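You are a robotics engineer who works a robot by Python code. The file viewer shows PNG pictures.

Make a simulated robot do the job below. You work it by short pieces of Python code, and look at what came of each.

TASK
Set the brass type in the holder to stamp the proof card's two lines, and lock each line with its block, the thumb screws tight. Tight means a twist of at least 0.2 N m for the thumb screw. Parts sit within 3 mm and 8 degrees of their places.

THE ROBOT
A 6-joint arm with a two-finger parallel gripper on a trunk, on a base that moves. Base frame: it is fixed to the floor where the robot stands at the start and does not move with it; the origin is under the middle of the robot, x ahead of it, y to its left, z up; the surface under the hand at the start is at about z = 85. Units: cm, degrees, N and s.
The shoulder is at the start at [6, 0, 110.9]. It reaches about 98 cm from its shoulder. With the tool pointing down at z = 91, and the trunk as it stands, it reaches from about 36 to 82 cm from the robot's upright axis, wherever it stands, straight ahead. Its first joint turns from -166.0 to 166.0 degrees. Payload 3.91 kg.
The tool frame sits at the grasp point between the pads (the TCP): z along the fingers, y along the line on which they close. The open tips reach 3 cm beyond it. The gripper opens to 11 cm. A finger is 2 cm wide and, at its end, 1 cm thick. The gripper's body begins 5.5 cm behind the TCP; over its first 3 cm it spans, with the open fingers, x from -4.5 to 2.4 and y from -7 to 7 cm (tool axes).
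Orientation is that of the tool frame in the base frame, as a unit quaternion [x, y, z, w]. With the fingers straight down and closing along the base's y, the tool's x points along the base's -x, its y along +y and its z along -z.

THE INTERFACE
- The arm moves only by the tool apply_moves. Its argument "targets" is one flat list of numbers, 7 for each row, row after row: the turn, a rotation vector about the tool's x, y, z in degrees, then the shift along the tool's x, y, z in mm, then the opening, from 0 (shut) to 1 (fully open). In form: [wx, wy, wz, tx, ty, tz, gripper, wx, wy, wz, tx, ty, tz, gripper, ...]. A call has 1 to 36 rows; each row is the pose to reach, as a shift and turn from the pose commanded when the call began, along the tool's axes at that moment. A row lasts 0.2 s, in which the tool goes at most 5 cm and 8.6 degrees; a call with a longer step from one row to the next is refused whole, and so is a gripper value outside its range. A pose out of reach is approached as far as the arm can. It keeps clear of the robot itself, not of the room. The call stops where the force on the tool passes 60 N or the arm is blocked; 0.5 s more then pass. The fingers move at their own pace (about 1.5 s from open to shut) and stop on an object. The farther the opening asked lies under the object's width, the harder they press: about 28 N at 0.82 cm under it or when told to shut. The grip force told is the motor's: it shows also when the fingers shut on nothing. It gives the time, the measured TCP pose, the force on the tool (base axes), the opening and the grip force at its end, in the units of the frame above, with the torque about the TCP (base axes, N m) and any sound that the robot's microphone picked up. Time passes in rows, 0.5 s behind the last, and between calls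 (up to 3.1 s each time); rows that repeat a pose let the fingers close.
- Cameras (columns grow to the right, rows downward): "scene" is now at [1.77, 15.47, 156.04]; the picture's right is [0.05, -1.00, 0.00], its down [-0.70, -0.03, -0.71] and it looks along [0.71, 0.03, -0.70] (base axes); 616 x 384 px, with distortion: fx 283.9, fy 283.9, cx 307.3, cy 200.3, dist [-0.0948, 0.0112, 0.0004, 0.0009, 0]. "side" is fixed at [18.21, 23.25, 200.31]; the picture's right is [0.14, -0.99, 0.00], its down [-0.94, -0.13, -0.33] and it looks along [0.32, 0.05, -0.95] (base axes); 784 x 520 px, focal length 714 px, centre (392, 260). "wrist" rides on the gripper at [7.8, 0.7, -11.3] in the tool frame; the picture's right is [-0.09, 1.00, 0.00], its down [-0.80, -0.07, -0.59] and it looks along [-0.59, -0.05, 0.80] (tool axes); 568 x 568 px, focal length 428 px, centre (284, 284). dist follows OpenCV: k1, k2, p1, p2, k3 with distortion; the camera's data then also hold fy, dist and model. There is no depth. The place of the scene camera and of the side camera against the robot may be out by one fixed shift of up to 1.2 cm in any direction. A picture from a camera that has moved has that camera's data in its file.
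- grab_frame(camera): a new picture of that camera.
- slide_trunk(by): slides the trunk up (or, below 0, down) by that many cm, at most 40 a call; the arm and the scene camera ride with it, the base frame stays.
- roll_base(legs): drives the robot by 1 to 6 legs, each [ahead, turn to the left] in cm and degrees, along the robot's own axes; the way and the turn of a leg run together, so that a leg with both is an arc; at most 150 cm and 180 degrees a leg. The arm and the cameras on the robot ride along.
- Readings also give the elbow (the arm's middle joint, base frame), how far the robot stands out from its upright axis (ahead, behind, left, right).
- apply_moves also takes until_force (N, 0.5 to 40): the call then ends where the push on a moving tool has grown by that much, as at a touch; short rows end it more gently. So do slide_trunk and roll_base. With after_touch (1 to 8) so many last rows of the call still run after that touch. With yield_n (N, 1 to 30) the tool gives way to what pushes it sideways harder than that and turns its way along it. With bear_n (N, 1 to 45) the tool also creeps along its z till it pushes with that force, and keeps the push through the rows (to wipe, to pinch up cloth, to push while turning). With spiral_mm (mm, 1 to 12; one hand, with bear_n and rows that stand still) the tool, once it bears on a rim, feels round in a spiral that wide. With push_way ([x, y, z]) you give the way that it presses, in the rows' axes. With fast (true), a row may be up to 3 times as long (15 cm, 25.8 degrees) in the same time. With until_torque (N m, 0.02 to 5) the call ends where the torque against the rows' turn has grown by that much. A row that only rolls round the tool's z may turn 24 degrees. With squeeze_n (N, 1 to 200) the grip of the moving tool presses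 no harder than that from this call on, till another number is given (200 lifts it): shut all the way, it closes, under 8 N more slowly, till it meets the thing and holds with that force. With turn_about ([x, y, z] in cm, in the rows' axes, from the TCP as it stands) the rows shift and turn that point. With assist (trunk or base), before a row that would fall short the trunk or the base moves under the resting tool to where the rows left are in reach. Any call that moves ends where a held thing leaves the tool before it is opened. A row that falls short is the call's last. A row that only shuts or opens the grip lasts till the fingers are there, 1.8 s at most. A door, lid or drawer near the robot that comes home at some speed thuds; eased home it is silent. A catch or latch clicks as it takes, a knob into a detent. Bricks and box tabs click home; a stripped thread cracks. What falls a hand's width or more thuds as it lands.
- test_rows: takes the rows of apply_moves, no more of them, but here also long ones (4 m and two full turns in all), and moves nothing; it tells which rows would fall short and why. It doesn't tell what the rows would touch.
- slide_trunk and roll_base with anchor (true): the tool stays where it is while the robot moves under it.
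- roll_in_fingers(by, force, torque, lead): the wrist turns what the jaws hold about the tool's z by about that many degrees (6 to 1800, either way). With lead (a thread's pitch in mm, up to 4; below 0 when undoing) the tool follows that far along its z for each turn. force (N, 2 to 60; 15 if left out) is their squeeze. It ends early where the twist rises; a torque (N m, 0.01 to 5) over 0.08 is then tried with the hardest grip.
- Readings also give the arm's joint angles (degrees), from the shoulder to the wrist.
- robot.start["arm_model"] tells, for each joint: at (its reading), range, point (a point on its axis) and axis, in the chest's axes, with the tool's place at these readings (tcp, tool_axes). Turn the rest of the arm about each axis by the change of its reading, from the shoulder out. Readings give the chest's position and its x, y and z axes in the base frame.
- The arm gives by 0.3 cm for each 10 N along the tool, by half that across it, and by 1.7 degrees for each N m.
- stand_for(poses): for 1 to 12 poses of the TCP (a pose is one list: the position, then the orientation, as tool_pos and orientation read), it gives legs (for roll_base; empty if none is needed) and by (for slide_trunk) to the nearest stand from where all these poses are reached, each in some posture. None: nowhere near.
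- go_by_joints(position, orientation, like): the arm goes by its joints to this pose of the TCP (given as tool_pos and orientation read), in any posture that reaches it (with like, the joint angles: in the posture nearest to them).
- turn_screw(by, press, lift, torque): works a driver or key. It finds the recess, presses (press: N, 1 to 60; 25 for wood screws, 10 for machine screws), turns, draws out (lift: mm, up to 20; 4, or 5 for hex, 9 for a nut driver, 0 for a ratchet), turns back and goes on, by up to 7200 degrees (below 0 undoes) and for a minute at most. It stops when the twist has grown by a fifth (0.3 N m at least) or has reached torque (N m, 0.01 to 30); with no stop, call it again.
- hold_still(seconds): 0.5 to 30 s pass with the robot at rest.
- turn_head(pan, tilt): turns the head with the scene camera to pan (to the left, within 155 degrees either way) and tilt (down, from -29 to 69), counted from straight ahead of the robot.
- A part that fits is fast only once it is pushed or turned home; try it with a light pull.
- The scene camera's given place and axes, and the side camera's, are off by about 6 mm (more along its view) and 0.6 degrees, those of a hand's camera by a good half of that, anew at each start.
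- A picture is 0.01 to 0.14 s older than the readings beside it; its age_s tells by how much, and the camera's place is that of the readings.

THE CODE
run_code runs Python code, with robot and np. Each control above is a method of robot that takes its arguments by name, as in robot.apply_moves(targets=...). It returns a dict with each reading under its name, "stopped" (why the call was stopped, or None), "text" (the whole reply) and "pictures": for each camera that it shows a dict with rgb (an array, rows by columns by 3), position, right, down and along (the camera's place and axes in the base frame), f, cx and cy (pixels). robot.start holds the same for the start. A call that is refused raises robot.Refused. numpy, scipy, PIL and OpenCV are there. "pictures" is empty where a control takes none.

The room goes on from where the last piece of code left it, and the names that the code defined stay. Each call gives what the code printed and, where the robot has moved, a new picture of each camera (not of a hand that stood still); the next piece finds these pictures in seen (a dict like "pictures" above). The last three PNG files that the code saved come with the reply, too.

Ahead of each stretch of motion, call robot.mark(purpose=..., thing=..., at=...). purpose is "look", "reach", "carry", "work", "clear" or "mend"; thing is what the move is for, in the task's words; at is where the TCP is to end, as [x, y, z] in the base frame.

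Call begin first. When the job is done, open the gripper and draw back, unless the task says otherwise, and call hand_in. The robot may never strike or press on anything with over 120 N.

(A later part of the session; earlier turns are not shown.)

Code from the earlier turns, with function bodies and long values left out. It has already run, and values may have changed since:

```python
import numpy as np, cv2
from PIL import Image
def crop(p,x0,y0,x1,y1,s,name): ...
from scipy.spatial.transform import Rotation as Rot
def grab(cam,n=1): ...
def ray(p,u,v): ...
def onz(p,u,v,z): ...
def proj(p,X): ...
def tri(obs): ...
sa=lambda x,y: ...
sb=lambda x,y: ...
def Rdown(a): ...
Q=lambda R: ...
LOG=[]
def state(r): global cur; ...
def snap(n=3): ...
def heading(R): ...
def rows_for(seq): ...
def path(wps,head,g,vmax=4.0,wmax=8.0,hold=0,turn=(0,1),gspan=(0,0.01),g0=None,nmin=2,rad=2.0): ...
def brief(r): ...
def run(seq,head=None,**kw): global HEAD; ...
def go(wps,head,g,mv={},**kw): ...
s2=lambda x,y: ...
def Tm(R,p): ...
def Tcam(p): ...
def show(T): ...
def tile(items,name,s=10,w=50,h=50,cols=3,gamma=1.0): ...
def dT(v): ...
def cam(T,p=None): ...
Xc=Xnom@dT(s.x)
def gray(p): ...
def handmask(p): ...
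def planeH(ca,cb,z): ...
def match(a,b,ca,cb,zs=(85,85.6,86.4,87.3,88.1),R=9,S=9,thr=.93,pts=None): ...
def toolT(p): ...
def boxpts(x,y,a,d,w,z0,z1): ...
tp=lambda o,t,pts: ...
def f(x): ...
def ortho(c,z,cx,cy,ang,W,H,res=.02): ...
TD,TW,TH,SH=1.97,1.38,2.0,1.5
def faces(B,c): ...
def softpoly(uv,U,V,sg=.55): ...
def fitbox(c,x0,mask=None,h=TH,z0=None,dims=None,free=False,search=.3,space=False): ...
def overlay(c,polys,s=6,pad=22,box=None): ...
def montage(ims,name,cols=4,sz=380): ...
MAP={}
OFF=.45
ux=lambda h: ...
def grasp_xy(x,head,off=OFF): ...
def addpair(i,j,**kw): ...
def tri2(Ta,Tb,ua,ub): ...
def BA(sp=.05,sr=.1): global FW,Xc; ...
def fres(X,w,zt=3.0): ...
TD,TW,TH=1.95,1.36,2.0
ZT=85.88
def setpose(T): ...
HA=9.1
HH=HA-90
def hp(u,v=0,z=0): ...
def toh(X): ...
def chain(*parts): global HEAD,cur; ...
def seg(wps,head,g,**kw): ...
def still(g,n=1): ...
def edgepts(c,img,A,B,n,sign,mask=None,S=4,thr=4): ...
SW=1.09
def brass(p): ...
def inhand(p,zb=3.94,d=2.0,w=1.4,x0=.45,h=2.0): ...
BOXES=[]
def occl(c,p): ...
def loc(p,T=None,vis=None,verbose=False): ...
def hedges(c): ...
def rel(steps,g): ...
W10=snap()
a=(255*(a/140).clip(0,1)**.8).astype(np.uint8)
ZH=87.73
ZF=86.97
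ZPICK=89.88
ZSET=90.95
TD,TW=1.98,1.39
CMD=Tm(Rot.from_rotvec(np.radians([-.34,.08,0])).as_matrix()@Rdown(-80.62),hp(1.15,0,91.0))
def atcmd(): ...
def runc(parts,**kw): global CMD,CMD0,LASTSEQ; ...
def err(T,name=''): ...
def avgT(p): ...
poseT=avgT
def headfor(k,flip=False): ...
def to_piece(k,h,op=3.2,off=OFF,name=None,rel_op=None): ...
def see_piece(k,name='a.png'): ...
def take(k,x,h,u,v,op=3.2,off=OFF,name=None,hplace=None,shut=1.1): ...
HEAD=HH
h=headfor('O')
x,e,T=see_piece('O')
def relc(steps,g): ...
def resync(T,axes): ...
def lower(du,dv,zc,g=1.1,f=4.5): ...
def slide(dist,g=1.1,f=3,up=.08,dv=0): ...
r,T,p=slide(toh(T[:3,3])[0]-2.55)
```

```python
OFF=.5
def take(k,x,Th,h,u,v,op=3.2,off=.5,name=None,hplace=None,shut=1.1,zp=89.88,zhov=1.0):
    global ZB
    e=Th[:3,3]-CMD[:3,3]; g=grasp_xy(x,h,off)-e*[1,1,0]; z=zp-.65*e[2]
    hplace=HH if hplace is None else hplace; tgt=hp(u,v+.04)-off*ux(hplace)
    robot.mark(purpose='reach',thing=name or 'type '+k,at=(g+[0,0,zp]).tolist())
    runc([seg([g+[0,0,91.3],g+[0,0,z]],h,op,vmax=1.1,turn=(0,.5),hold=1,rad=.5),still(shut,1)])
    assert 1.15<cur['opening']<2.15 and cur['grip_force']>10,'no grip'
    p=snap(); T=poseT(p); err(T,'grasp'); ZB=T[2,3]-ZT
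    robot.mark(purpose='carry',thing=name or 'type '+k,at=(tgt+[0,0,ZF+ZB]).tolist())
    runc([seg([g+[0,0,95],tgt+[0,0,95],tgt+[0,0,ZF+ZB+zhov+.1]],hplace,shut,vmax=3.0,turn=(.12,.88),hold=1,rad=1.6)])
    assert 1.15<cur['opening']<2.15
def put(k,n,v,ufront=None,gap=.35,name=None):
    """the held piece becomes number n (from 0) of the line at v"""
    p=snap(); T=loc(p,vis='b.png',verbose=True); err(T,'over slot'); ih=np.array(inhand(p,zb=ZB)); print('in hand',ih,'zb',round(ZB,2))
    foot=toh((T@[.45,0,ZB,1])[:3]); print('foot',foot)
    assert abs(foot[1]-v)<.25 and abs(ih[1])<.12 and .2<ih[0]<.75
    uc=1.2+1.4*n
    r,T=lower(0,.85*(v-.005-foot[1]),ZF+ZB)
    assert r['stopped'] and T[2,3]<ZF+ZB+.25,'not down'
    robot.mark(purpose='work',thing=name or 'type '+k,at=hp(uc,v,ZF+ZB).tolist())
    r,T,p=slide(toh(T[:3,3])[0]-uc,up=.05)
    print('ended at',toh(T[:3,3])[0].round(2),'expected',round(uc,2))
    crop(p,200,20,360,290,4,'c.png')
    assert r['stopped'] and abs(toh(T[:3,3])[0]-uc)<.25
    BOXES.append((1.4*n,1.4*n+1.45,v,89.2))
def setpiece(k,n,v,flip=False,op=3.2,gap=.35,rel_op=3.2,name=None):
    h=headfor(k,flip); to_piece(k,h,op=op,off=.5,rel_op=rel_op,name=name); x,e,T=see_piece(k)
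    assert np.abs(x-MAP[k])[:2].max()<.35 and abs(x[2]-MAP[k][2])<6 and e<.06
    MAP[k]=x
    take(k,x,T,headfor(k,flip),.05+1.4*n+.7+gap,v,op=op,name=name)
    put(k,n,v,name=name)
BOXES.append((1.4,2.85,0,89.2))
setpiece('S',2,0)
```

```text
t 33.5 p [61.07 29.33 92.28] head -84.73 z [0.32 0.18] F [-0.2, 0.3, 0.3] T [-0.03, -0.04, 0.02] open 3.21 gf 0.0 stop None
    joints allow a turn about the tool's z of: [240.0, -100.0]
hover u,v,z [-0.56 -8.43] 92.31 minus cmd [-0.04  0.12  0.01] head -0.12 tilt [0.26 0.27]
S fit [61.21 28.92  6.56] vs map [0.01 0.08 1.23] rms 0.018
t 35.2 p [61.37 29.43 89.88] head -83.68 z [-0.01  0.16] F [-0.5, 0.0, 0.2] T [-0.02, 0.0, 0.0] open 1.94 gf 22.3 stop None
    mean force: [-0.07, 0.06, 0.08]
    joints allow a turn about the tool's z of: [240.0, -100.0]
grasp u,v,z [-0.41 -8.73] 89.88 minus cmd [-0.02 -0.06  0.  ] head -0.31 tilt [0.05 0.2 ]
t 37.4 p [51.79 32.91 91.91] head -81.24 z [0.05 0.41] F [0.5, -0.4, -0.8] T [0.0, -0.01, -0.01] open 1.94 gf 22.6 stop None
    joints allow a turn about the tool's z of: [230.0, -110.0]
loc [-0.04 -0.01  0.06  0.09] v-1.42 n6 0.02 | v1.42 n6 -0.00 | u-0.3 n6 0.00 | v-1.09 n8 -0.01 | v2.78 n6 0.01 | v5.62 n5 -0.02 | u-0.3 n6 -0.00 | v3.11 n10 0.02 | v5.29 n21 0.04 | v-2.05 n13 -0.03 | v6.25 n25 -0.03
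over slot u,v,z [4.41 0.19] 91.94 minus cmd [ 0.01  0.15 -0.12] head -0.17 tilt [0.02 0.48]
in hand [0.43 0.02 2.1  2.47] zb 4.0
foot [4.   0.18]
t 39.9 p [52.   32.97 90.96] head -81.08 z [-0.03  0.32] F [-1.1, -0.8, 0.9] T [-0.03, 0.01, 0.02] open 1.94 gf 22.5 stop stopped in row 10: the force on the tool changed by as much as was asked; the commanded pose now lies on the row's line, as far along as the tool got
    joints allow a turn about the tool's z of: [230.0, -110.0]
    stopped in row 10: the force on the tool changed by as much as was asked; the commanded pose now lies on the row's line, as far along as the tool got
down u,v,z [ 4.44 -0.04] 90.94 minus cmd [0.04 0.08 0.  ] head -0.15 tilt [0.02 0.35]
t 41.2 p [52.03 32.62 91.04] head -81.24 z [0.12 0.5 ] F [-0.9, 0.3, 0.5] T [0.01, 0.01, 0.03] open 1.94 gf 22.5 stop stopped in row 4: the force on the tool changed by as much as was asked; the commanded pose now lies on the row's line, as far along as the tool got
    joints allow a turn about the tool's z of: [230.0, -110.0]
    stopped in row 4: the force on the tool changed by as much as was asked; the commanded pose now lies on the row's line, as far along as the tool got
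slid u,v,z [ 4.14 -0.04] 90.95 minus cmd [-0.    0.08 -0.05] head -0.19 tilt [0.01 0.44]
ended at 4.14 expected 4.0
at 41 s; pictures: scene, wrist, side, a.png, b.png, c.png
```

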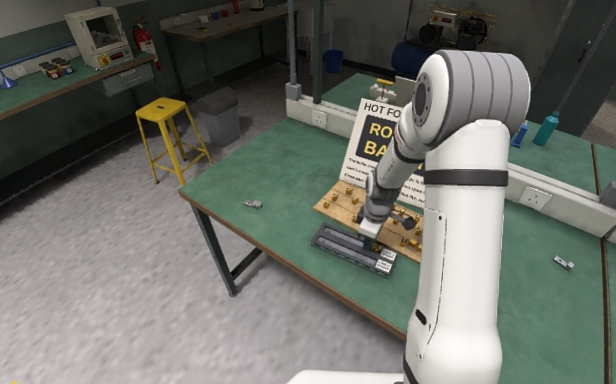

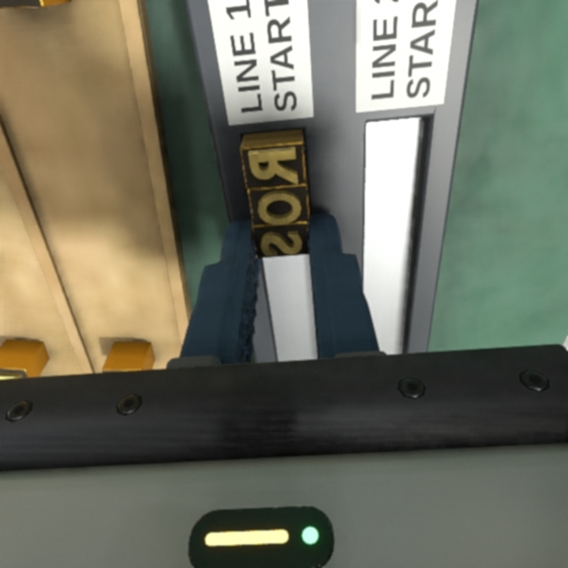

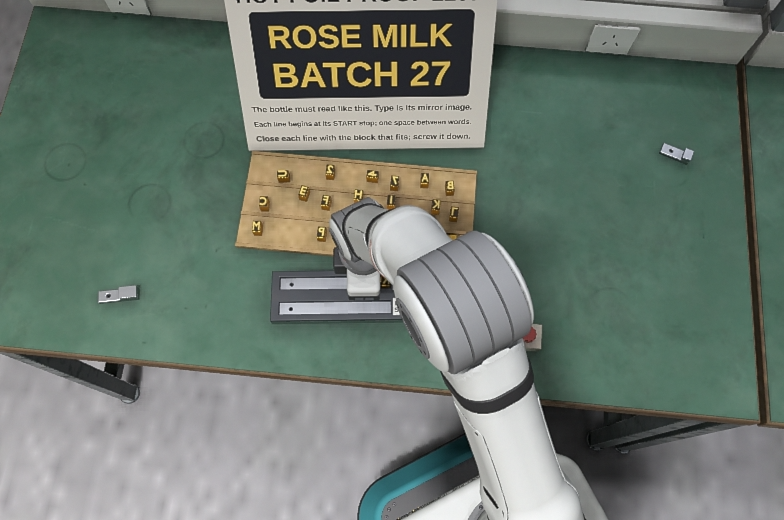

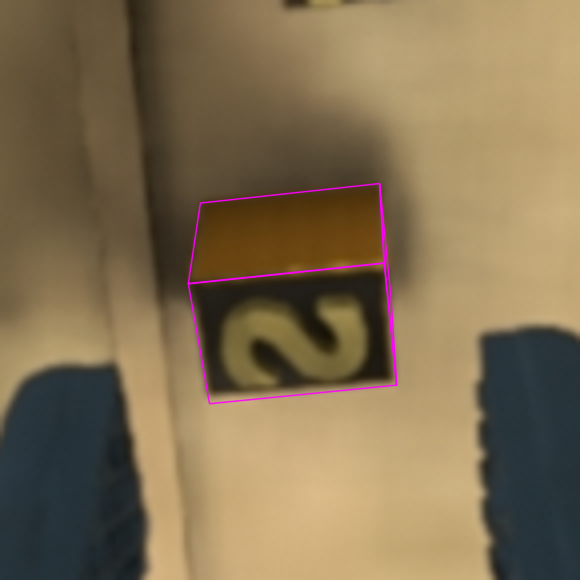

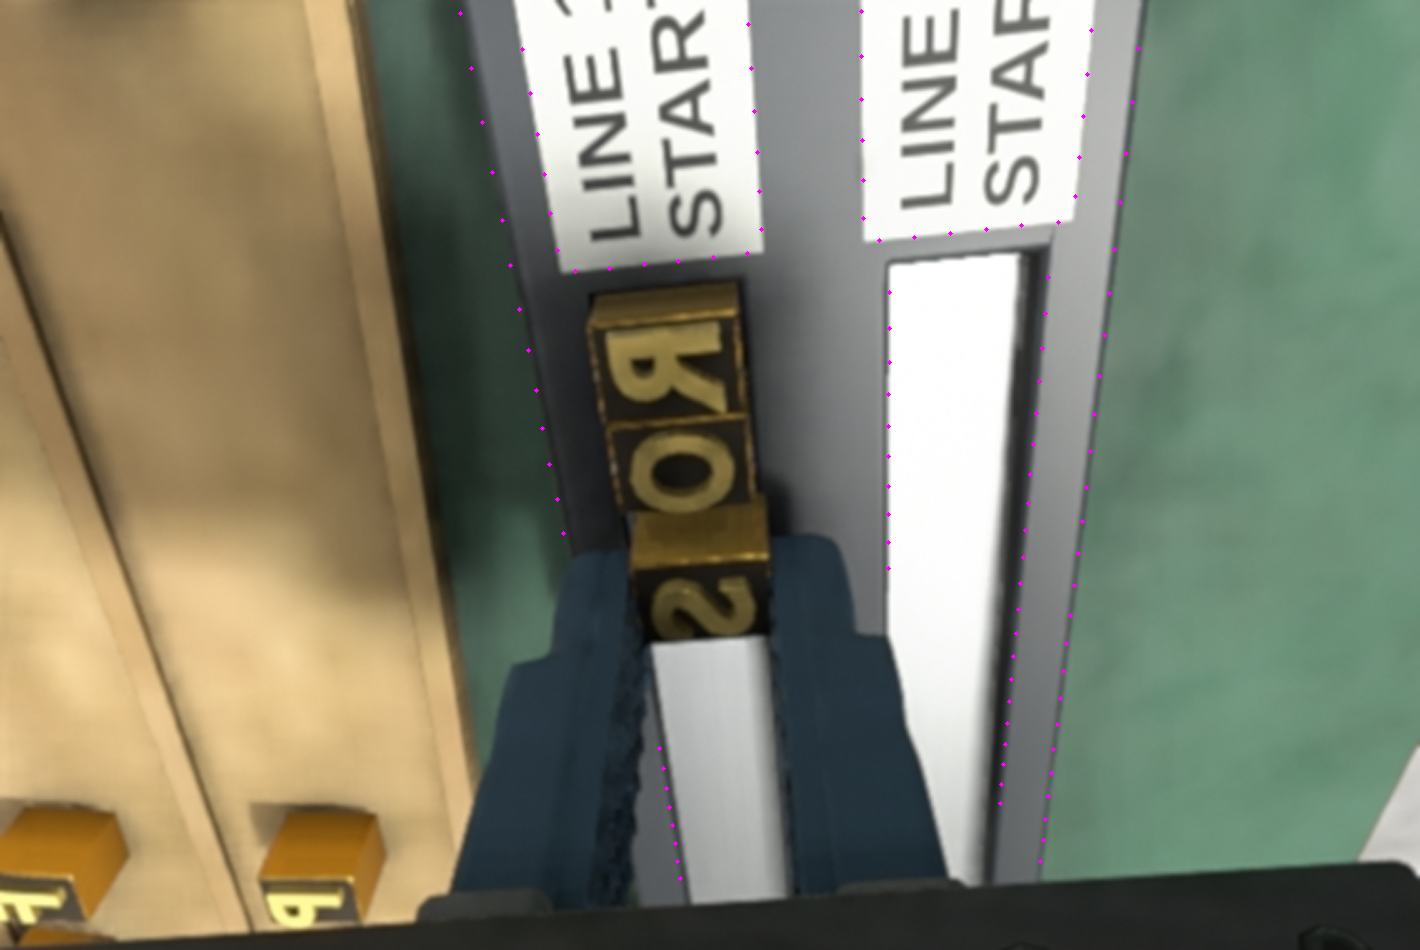

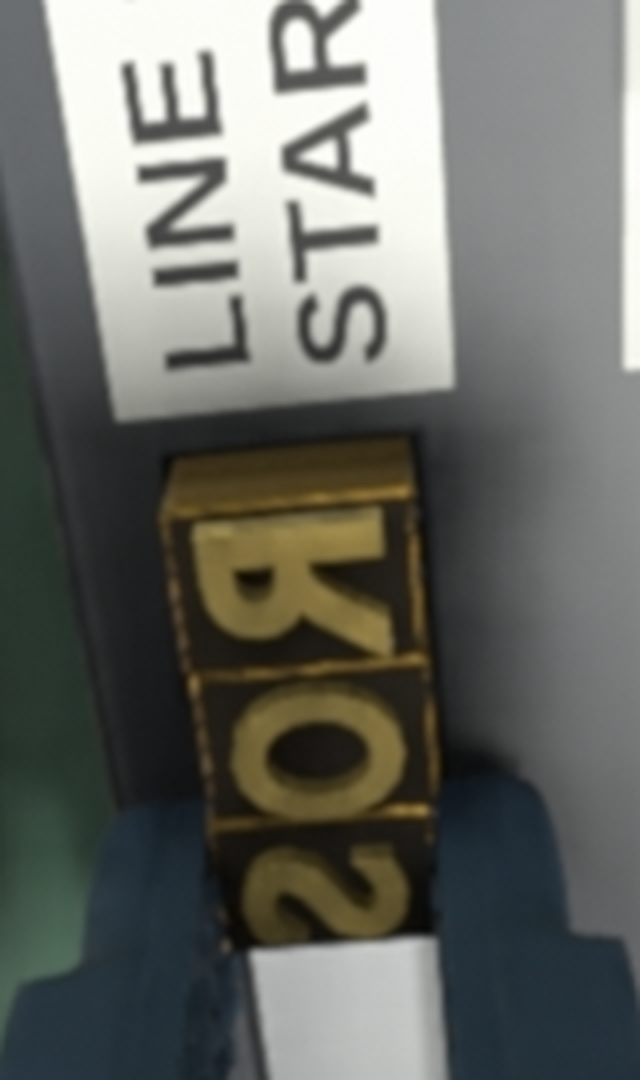

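```python
WMAX=13
def to_piece(k,h,op=3.2,off=.5,name=None,rel_op=None):
    g=grasp_xy(MAP[k],h,off); p0=CMD[:3,3].copy(); ro=rel_op or op
    robot.mark(purpose='reach',thing=name or 'type '+k,at=(g+[0,0,ZPICK]).tolist())
    return runc([still(ro,1),seg([p0*[1,1,0]+[0,0,94.5],g+[0,0,94.5],g+[0,0,92.3]],h,op,vmax=3.2,wmax=WMAX,turn=(.11,.94),hold=1,rad=1.6,g0=ro,gspan=(.3,1))])
def take(k,x,Th,h,u,v,op=3.2,off=.5,name=None,hplace=None,shut=1.1,zp=89.88,zhov=1.0):
    global ZB
    e=Th[:3,3]-CMD[:3,3]; g=grasp_xy(x,h,off)-.6*e*[1,1,0]; z=zp-.65*e[2]
    hplace=HH if hplace is None else hplace; tgt=hp(u,v)-off*ux(hplace)
    robot.mark(purpose='reach',thing=name or 'type '+k,at=(g+[0,0,zp]).tolist())
    runc([seg([g+[0,0,91.3],g+[0,0,z]],h,op,vmax=1.1,turn=(0,.5),hold=1,rad=.5),still(shut,1)])
    assert 1.15<cur['opening']<2.15 and cur['grip_force']>10,'no grip'
    p=snap(); T=poseT(p); err(T,'grasp'); ZB=T[2,3]-ZT
    robot.mark(purpose='carry',thing=name or 'type '+k,at=(tgt+[0,0,ZF+ZB]).tolist())
    runc([seg([g+[0,0,95],tgt+[0,0,95],tgt+[0,0,ZF+ZB+zhov+.15]],hplace,shut,vmax=3.0,wmax=WMAX,turn=(.14,.88),hold=1,rad=1.6)])
    assert 1.15<cur['opening']<2.15
def put(k,n,v,name=None,extra=0):
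    p=snap(); T=loc(p,vis='b.png',verbose=True); err(T,'over slot'); ih=np.array(inhand(p,zb=ZB)); print('in hand',ih,'zb',round(ZB,2))
    foot=toh((T@[.5,0,ZB,1])[:3]); print('foot',foot)
    assert abs(foot[1]-v)<.3 and abs(ih[1])<.12 and .2<ih[0]<.8
    uc=1.25+1.4*n
    r,T=lower(0,.72*(v-.005-foot[1]),ZF+ZB)
    assert r['stopped'] and T[2,3]<ZF+ZB+.25,'not down'
    robot.mark(purpose='work',thing=name or 'type '+k,at=hp(uc,v,ZF+ZB).tolist())
    r,T,p=slide(toh(T[:3,3])[0]-uc,up=.08)
    print('ended at',toh(T[:3,3])[0].round(2),'expected',round(uc,2))
    crop(p,200,20,380,290,3,'b.png')
    assert r['stopped'] and abs(toh(T[:3,3])[0]-uc)<.25
    BOXES.append((1.4*n,1.4*n+1.45,v,89.2))
setpiece('E',3,0,flip=True)
```

```text
Traceback (most recent call last):
  File "code30", line 29, in setpiece
    h=headfor(k,flip); to_piece(k,h,op=op,off=.5,rel_op=rel_op,name=name); x,e,T=see_piece(k)
                       ~~~~~~~~^^^^^^^^^^^^^^^^^^^^^^^^^^^^^^^^^^^^^^^^^^
  File "code31", line 6, in to_piece
    return runc([still(ro,1),seg([p0*[1,1,0]+[0,0,94.5],g+[0,0,94.5],g+[0,0,92.3]],h,op,vmax=3.2,wmax=WMAX,turn=(.11,.94),hold=1,rad=1.6,g0=ro,gspan=(.3,1))])
  File "code28", line 9, in runc
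    CMD0=CMD.copy(); LASTSEQ=seq; r=run(seq,h,**kw); CMD=Tm(seq[-1][1],seq[-1][0]); return r
                                    ~~~^^^^^^^^^^^^
  File "code6", line 37, in run
    r=robot.apply_moves(targets=rows_for(seq),**kw); brief(r)
Refused: row 6 steps farther than a row can; nothing moved
at 41 s; pictures: scene, wrist, side
```

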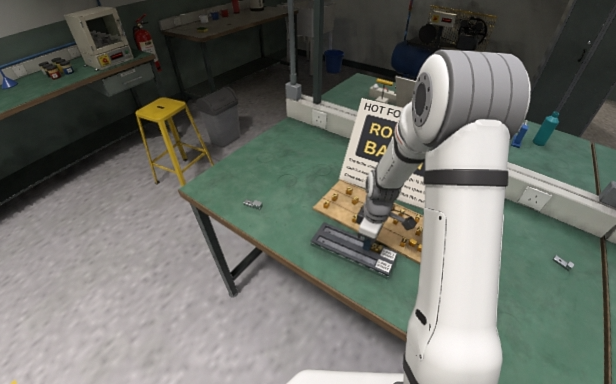

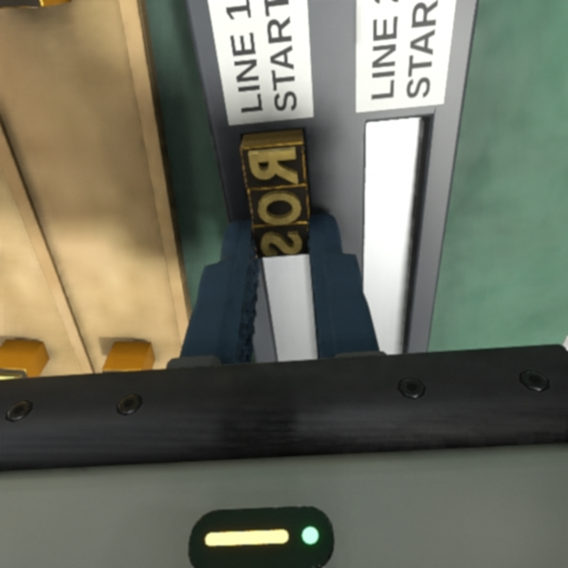

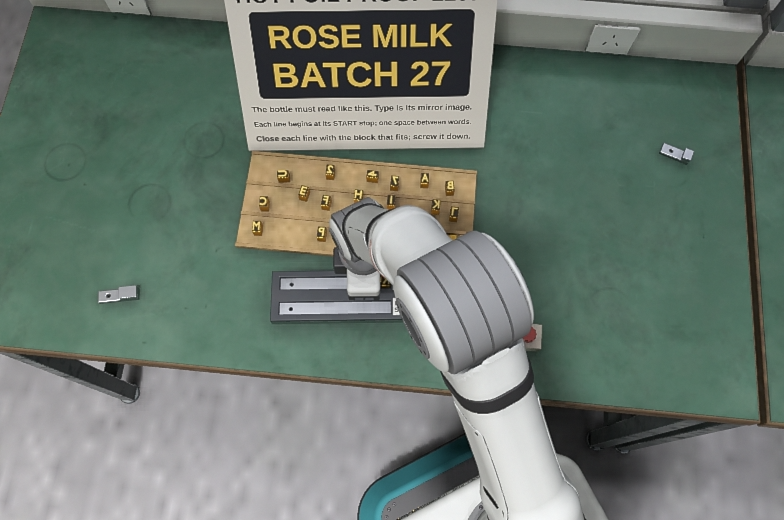

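```python
WMAX=8.4
def rows_for(seq):
    p0,R0=state(cur); out=[]; last=np.zeros(3)
    for p,R,g in seq:
        w=Rot.from_matrix(R0.T@R).as_rotvec(); a=np.linalg.norm(w)
        if a>1e-6:
            w2=w*(a-2*np.pi)/a
            if np.linalg.norm(w2-last)<np.linalg.norm(w-last): w=w2
        last=w; out+=list(np.degrees(w))+list(R0.T@(np.array(p)-p0)*10)+[float(np.clip(g/11,0,1))]
    return [float(x) for x in out]
def path(wps,head,g,vmax=4.0,wmax=8.4,hold=0,turn=(0,1),gspan=(0,0.01),g0=None,nmin=2,rad=2.0):
    p0,R0=state(cur); h0=heading(R0); h0=h0+360*round((HEAD-h0)/360)
    pts=[p0]+[np.array(w,float) for w in wps]; dense=[pts[0]]
    for i in range(1,len(pts)-1):
        a,b,c=pts[i-1:i+2]; ra=min(rad,np.linalg.norm(b-a)*.5); rc=min(rad,np.linalg.norm(c-b)*.5)
        A=b+(a-b)/np.linalg.norm(a-b)*ra; C=b+(c-b)/np.linalg.norm(c-b)*rc
        dense+=[(1-t)**2*A+2*t*(1-t)*b+t*t*C for t in np.linspace(0,1,9)]
    dense.append(pts[-1]); dense=np.array(dense)
    s=np.r_[0,np.cumsum(np.linalg.norm(np.diff(dense,axis=0),axis=1))]+np.arange(len(dense))*1e-9; Lt=s[-1]
    tilt=Rot.from_matrix(R0@Rdown(h0).T).as_rotvec()
    U=np.linspace(0,1,801); Hd=h0+(head-h0)*np.clip((U-turn[0])/(turn[1]-turn[0]),0,1); um=(U[1:]+U[:-1])/2
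    vl=np.minimum(vmax,np.sqrt(.3**2*min(1,vmax)**2+2*min(1.1,vmax*.6)*np.minimum(um,1-um)*Lt))
    tt=np.r_[0,np.cumsum(np.maximum(Lt/800/vl,np.abs(np.diff(Hd))/wmax))]; n=max(nmin,int(np.ceil(tt[-1])))
    u=np.interp(np.linspace(0,tt[-1],n+1),tt,U); H=np.interp(u,U,Hd)
    P=np.stack([np.interp(u*Lt,s,dense[:,k]) for k in range(3)],1)
    G=np.full(n+1,g,float) if g0 is None else np.where(u<gspan[0],g0,g)
    seq=[(P[i],Rot.from_rotvec(tilt*(1-u[i])).as_matrix()@Rdown(H[i]),G[i]) for i in range(1,n+1)]
    return seq+[seq[-1]]*hold
atcmd(); h=headfor('E',True); g=grasp_xy(MAP['E'],h,.5); p0=CMD[:3,3].copy()
seq,_=chain(still(3.2,1),seg([p0*[1,1,0]+[0,0,94.5],g+[0,0,94.5],g+[0,0,92.3]],h,3.2,vmax=3.2,turn=(.11,.94),hold=1,rad=1.6))
print(len(seq),np.array(rows_for(seq)).reshape(-1,7)[:,2:6].T)
t=robot.test_rows(targets=rows_for(seq)); print(t['text'])
```

```text
29 [[   0.      0.      0.39    8.67   16.94   25.22   33.5    41.78   50.05   58.33   66.61   74.89   83.17   91.44   99.72  108.    116.28  124.56
   132.83  141.11  149.39  157.67  165.94  174.22  182.5   190.78  195.91  195.91  195.91]
 [   0.      0.     -0.61   -3.31   -7.52  -11.92  -16.32  -20.72  -25.12  -29.51  -33.91  -38.31  -42.71  -47.11  -51.51  -55.91  -60.31  -64.71
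   -69.11  -73.51  -77.91  -82.31  -86.71  -91.11  -95.5   -99.51 -101.19 -101.19 -101.19]
 [   0.      0.     -0.99   -5.33  -12.12  -19.21  -26.31  -33.4   -40.5   -47.59  -54.69  -61.78  -68.88  -75.97  -83.06  -90.16  -97.25 -104.35
  -111.44 -118.54 -125.63 -132.73 -139.82 -146.92 -153.99 -160.47 -163.17 -163.17 -163.17]
 [   0.     -8.32  -26.45  -32.84  -34.96  -35.08  -35.08  -35.08  -35.08  -35.08  -35.08  -35.08  -35.08  -35.08  -35.08  -35.08  -35.08  -35.08
   -35.08  -35.08  -35.08  -35.08  -35.08  -35.08  -34.68  -31.61  -21.4   -13.08  -13.08]]
every row is in reach
at 41 s; pictures: scene, wrist, side
```

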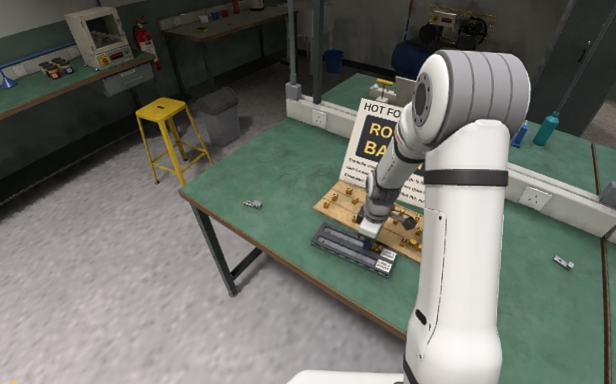

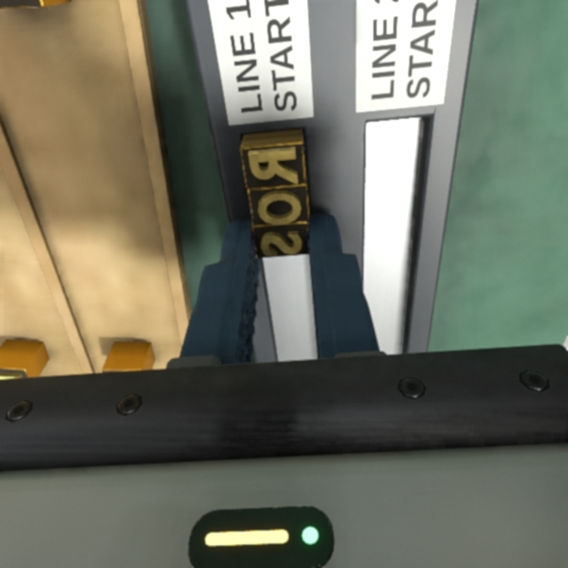

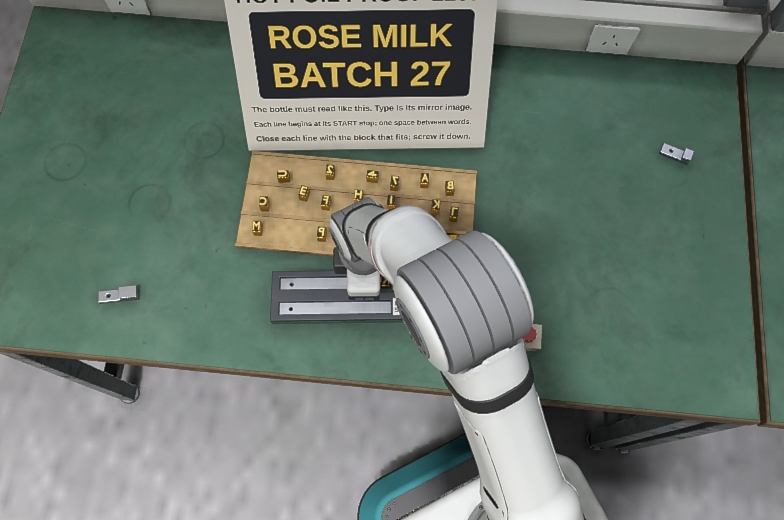

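```python
setpiece('E',3,0,flip=True)
```

```text
t 47.8 p [66.53 45.23 92.35] head 83.35 z [0.25 0.07] F [0.4, -0.1, 0.2] T [-0.01, 0.01, -0.02] open 3.22 gf 0.2 stop None
    joints allow a turn about the tool's z of: [30.0, -300.0]
hover u,v,z [ 14.33 -16.41] 92.37 minus cmd [0.07 0.02 0.07] head 0.15 tilt [0.18 0.05]
E fit [66.56 45.79 -9.02] vs map [-0.1   0.13 -2.21] rms 0.024
t 49.7 p [66.63 45.39 90.01] head 81.08 z [-0.09 -0.07] F [-1.2, -0.1, -0.5] T [-0.02, 0.03, -0.02] open 1.9 gf 22.3 stop None
    mean force: [-0.08, 0.08, -0.11]
    joints allow a turn about the tool's z of: [30.0, -310.0]
grasp u,v,z [ 14.48 -16.51] 89.93 minus cmd [ 0.13 -0.16  0.1 ] head 0.15 tilt [ 0.02 -0.05]
t 55.7 p [51.83 34.22 92.  ] head -80.92 z [-0.01  0.16] F [-0.3, 0.4, -0.7] T [-0.02, 0.0, -0.04] open 1.9 gf 22.0 stop None
    joints allow a turn about the tool's z of: [230.0, -110.0]
loc [-0.02  0.08 -0.02  0.06] v-1.42 n3 0.02 | v1.42 n3 -0.00 | u-0.3 n6 0.00 | v-1.09 n9 -0.01 | v2.78 n3 0.00 | v5.62 n2 -0.02 | u-0.3 n6 -0.00 | v3.11 n13 0.01 | v5.29 n25 0.04 | v-2.05 n12 -0.03 | v6.25 n25 -0.03
over slot u,v,z [5.79 0.03] 91.98 minus cmd [-0.01  0.03 -0.19] head -0.00 tilt [0.04 0.2 ]
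in hand [ 0.31  0.01  2.11 -6.27] zb 4.05
foot [5.3  0.03]
t 57.9 p [51.67 34.27 91.06] head -81.08 z [0.07 0.09] F [0.1, 0.8, 1.4] T [-0.03, 0.04, -0.01] open 1.9 gf 21.8 stop stopped in row 9: the force on the tool changed by as much as was asked; the commanded pose now lies on the row's line, as far along as the tool got
    joints allow a turn about the tool's z of: [230.0, -110.0]
    stopped in row 9: the force on the tool changed by as much as was asked; the commanded pose now lies on the row's line, as far along as the tool got
down u,v,z [ 5.8  -0.03] 91.02 minus cmd [-0. -0.  0.] head -0.05 tilt [0.07 0.12]
t 60.2 p [51.76 33.78 91.12] head -81.08 z [-0.01  0.16] F [-1.5, 1.0, -0.2] T [0.01, 0.02, -0.01] open 1.9 gf 22.4 stop stopped in row 9: the force on the tool changed by as much as was asked; the commanded pose now lies on the row's line, as far along as the tool got
    joints allow a turn about the tool's z of: [230.0, -110.0]
    stopped in row 9: the force on the tool changed by as much as was asked; the commanded pose now lies on the row's line, as far along as the tool got
slid u,v,z [5.33 0.01] 91.1 minus cmd [-0.    0.03  0.01] head -0.08 tilt [0.07 0.2 ]
ended at 5.33 expected 5.45
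at 60 s; pictures: scene, wrist, side, a.png, b.png
```

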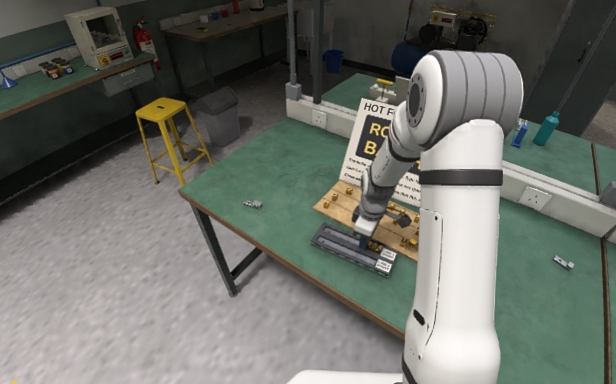

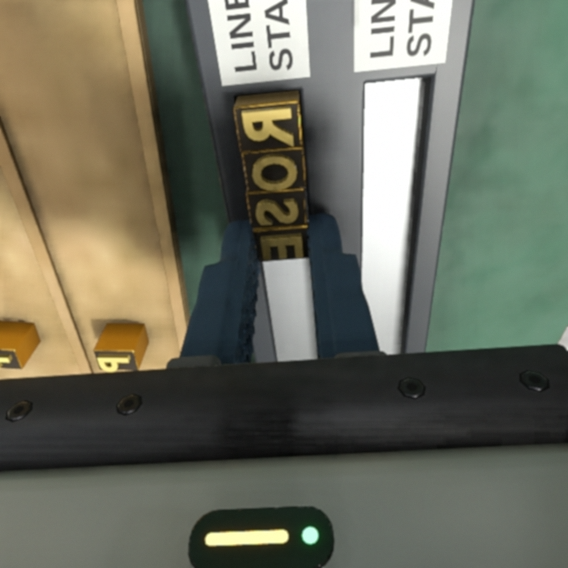

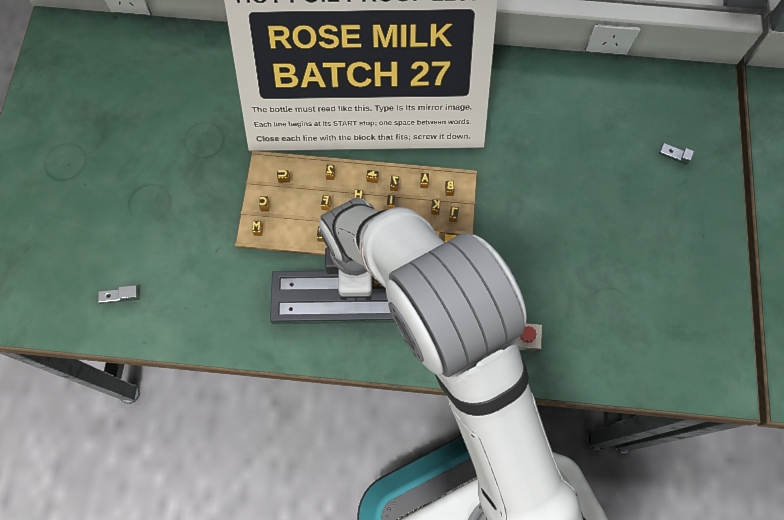

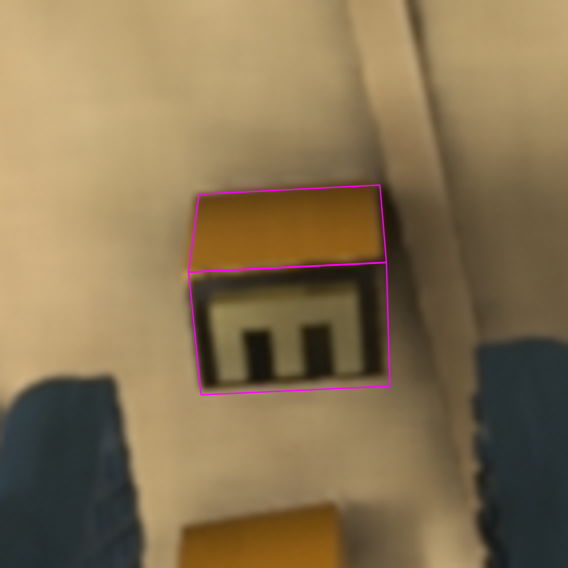

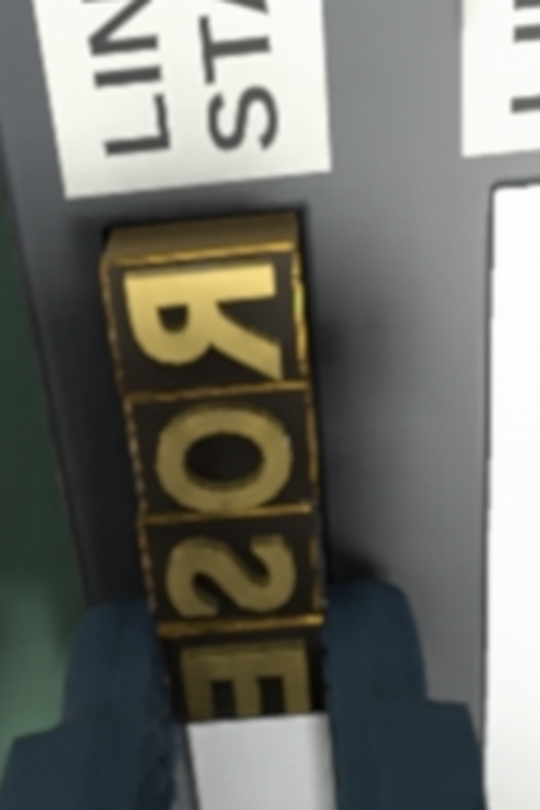

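```python
h=MAP['s2'][2]-180
to_piece('s2',h,op=2.8,off=0,rel_op=3.2,name='space'); x,e,T=see_piece('s2')
p=LOG[-1]; c=cam(T@Xc,p)
for k in('s2','s1'): print(k,fitbox(c,MAP[k],handmask(p),h=SH,space=True,free=True))
crop(p,210,110,360,300,6,'b.png')
```

```text
t 63.3 p [61.58 19.62 92.26] head -87.00 z [0.07 0.41] F [0.7, -0.2, 0.3] T [-0.01, -0.02, 0.02] open 2.82 gf 0.2 stop None
    joints allow a turn about the tool's z of: [240.0, -90.0]
hover u,v,z [-10.21  -7.42] 92.22 minus cmd [ 0.06  0.18 -0.08] head 0.23 tilt [0.03 0.43]
s2 fit [61.67 19.66 94.13] vs map [-0.09  0.1   1.3 ] rms 0.062
s2 (array([61.66, 19.83, 93.15,  2.36,  1.39,  1.58]), np.float64(0.04520568687804674))
s1 (array([61.93, 21.91, 90.22,  1.82,  1.39,  2.59]), np.float64(0.07630797639256982))
at 63 s; pictures: scene, wrist, side, a.png, b.png
```

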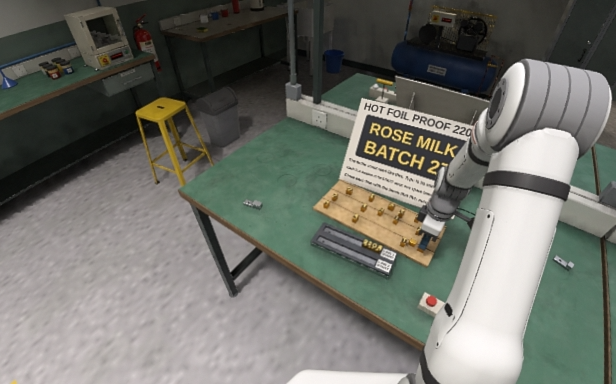

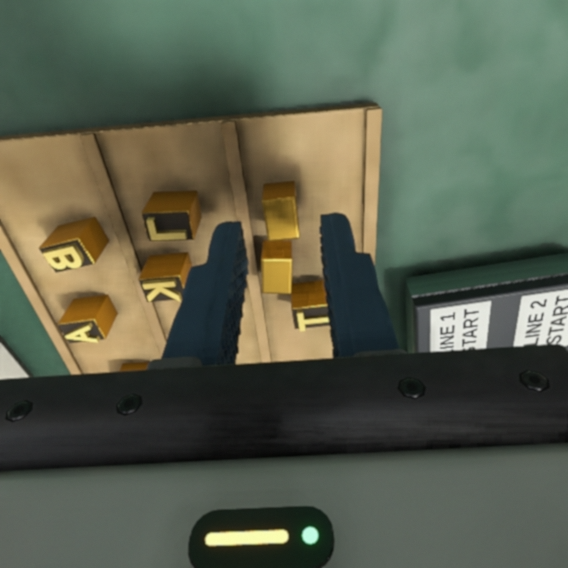

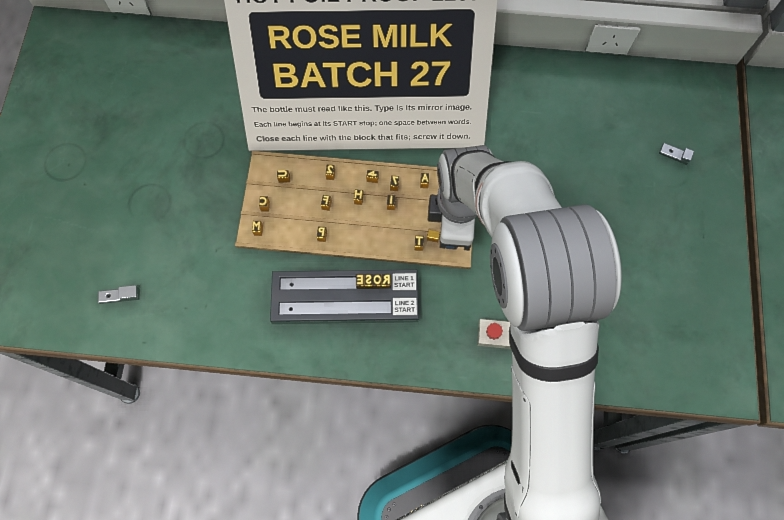

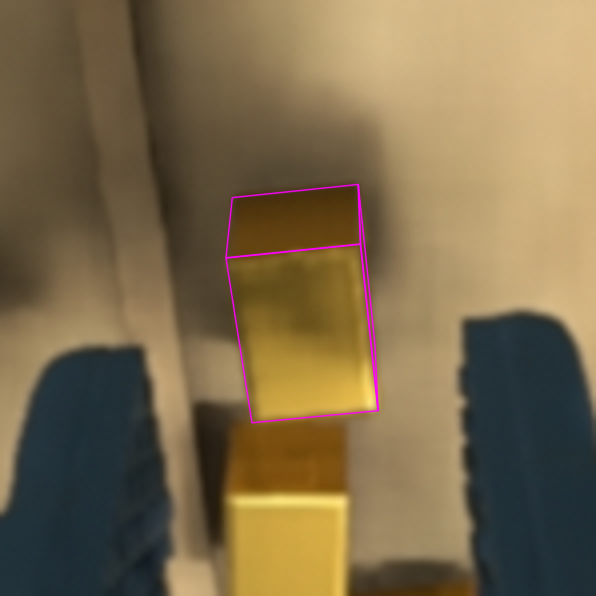

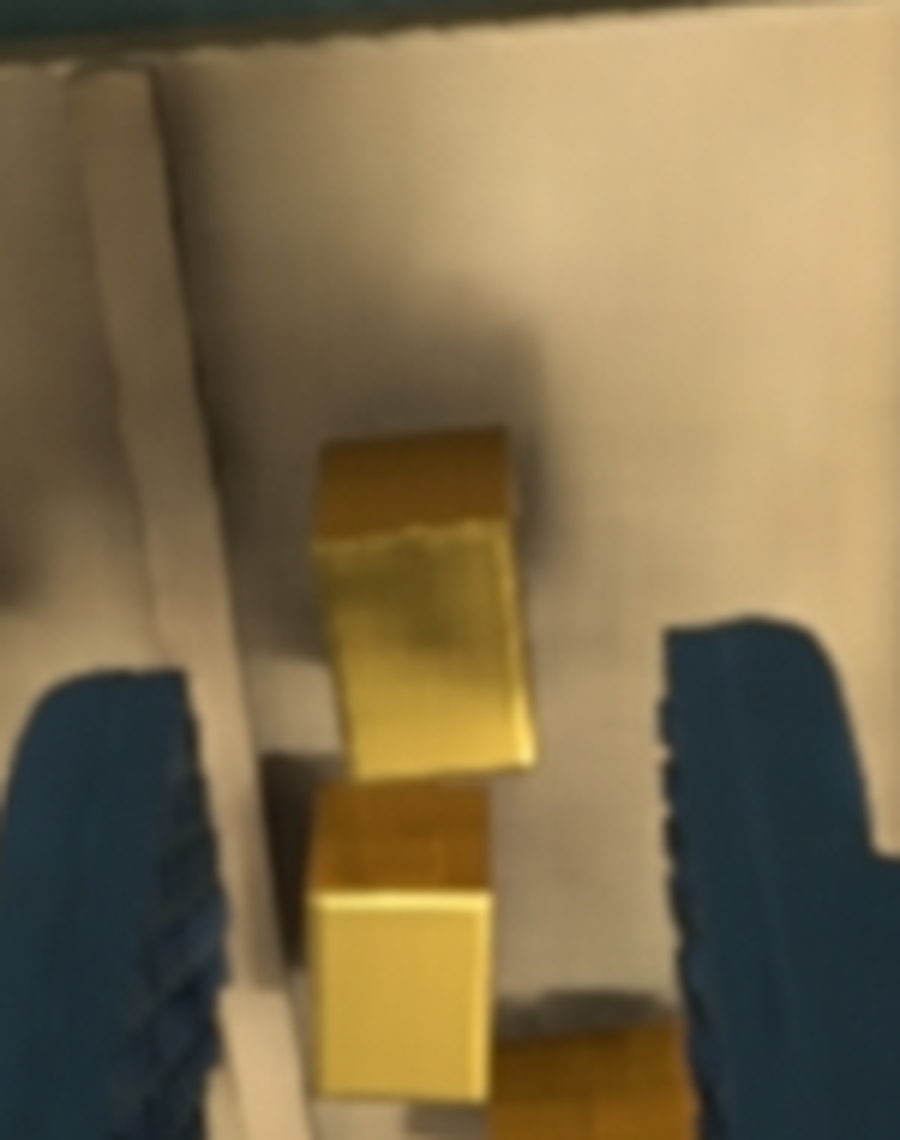

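```python
x[2]=93.6
take('s2',x,T,x[2]-180,8.0,0,op=2.8,off=0,name='space',hplace=HH-90,shut=.55,zp=89.73,zhov=.95)
pg=LOG[-1]
p=snap(6); T=loc(p,vis='b.png',verbose=True); err(T,'over slot'); print('zb',ZB)
ih=inhand(p,zb=ZB,d=1.4,w=2.0,x0=0,h=1.5); print(ih, inhand(pg,zb=ZB,d=1.4,w=2.0,x0=0,h=1.5))
c=cam(T@Xc,p); ctr=(T@[ih[0],ih[1],ZB,1])[:3]; print('foot',toh(ctr),ctr[2])
polys=faces(boxpts(ctr[0],ctr[1],heading(T),2.0,1.4,ctr[2],ctr[2]+1.5),c)+[[hp(u,v,ZH) for u,v in[(5.6,-SW),(11,-SW),(11,SW),(5.6,SW)]]]
Image.fromarray(overlay(c,polys,s=9,box=(220,170,345,290))).save('a.png')
```

```text
t 65.2 p [61.84 19.7  89.8 ] head -86.44 z [0.07 0.41] F [-0.4, 0.4, 0.5] T [-0.01, 0.0, -0.01] open 1.32 gf 18.6 stop None
    mean force: [0.18, -0.06, 0.05]
    joints allow a turn about the tool's z of: [250.0, -90.0]
grasp u,v,z [-10.19  -7.6 ] 89.8 minus cmd [-0.01  0.03  0.02] head -0.06 tilt [0.03 0.41]
t 68.7 p [51.38 36.38 91.95] head -171.05 z [0.11 0.12] F [-0.1, 0.3, -0.1] T [-0.03, -0.01, 0.01] open 1.32 gf 19.0 stop None
    joints allow a turn about the tool's z of: [140.0, -200.0]
loc [-0.   -0.02  0.02  0.01] v-1.42 n6 -0.02 | v1.42 n6 0.00 | u-4.13 n2 -0.04 | u-0.3 n1 -0.00 | v-1.09 n14 0.06 | v1.09 n20 -0.03 | u18.2 n4 -0.03 | v2.78 n5 0.00 | v5.62 n2 0.00 | u-0.3 n6 0.01 | v3.11 n36 0.02 | v5.29 n33 -0.04 | u18.2 n1 -0.03 | v-2.05 n14 -0.01 | v6.25 n31 0.04
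over slot u,v,z [8.   0.01] 91.99 minus cmd [-0.    0.01 -0.  ] head -0.14 tilt [0.1  0.11]
zb 3.92316142043083
(np.float64(-0.05334243839116981), np.float64(0.01588749808514156), np.float64(1.323433528272101), np.float64(0.6286522648128022)) (np.float64(-0.024068415499484797), np.float64(-0.0040261934933014665), np.float64(1.3448744226267737), np.float64(-0.29153847574155684))
foot [ 8.02 -0.05] 88.06604055531197
at 69 s; pictures: scene, wrist, side, b.png, a.png
```

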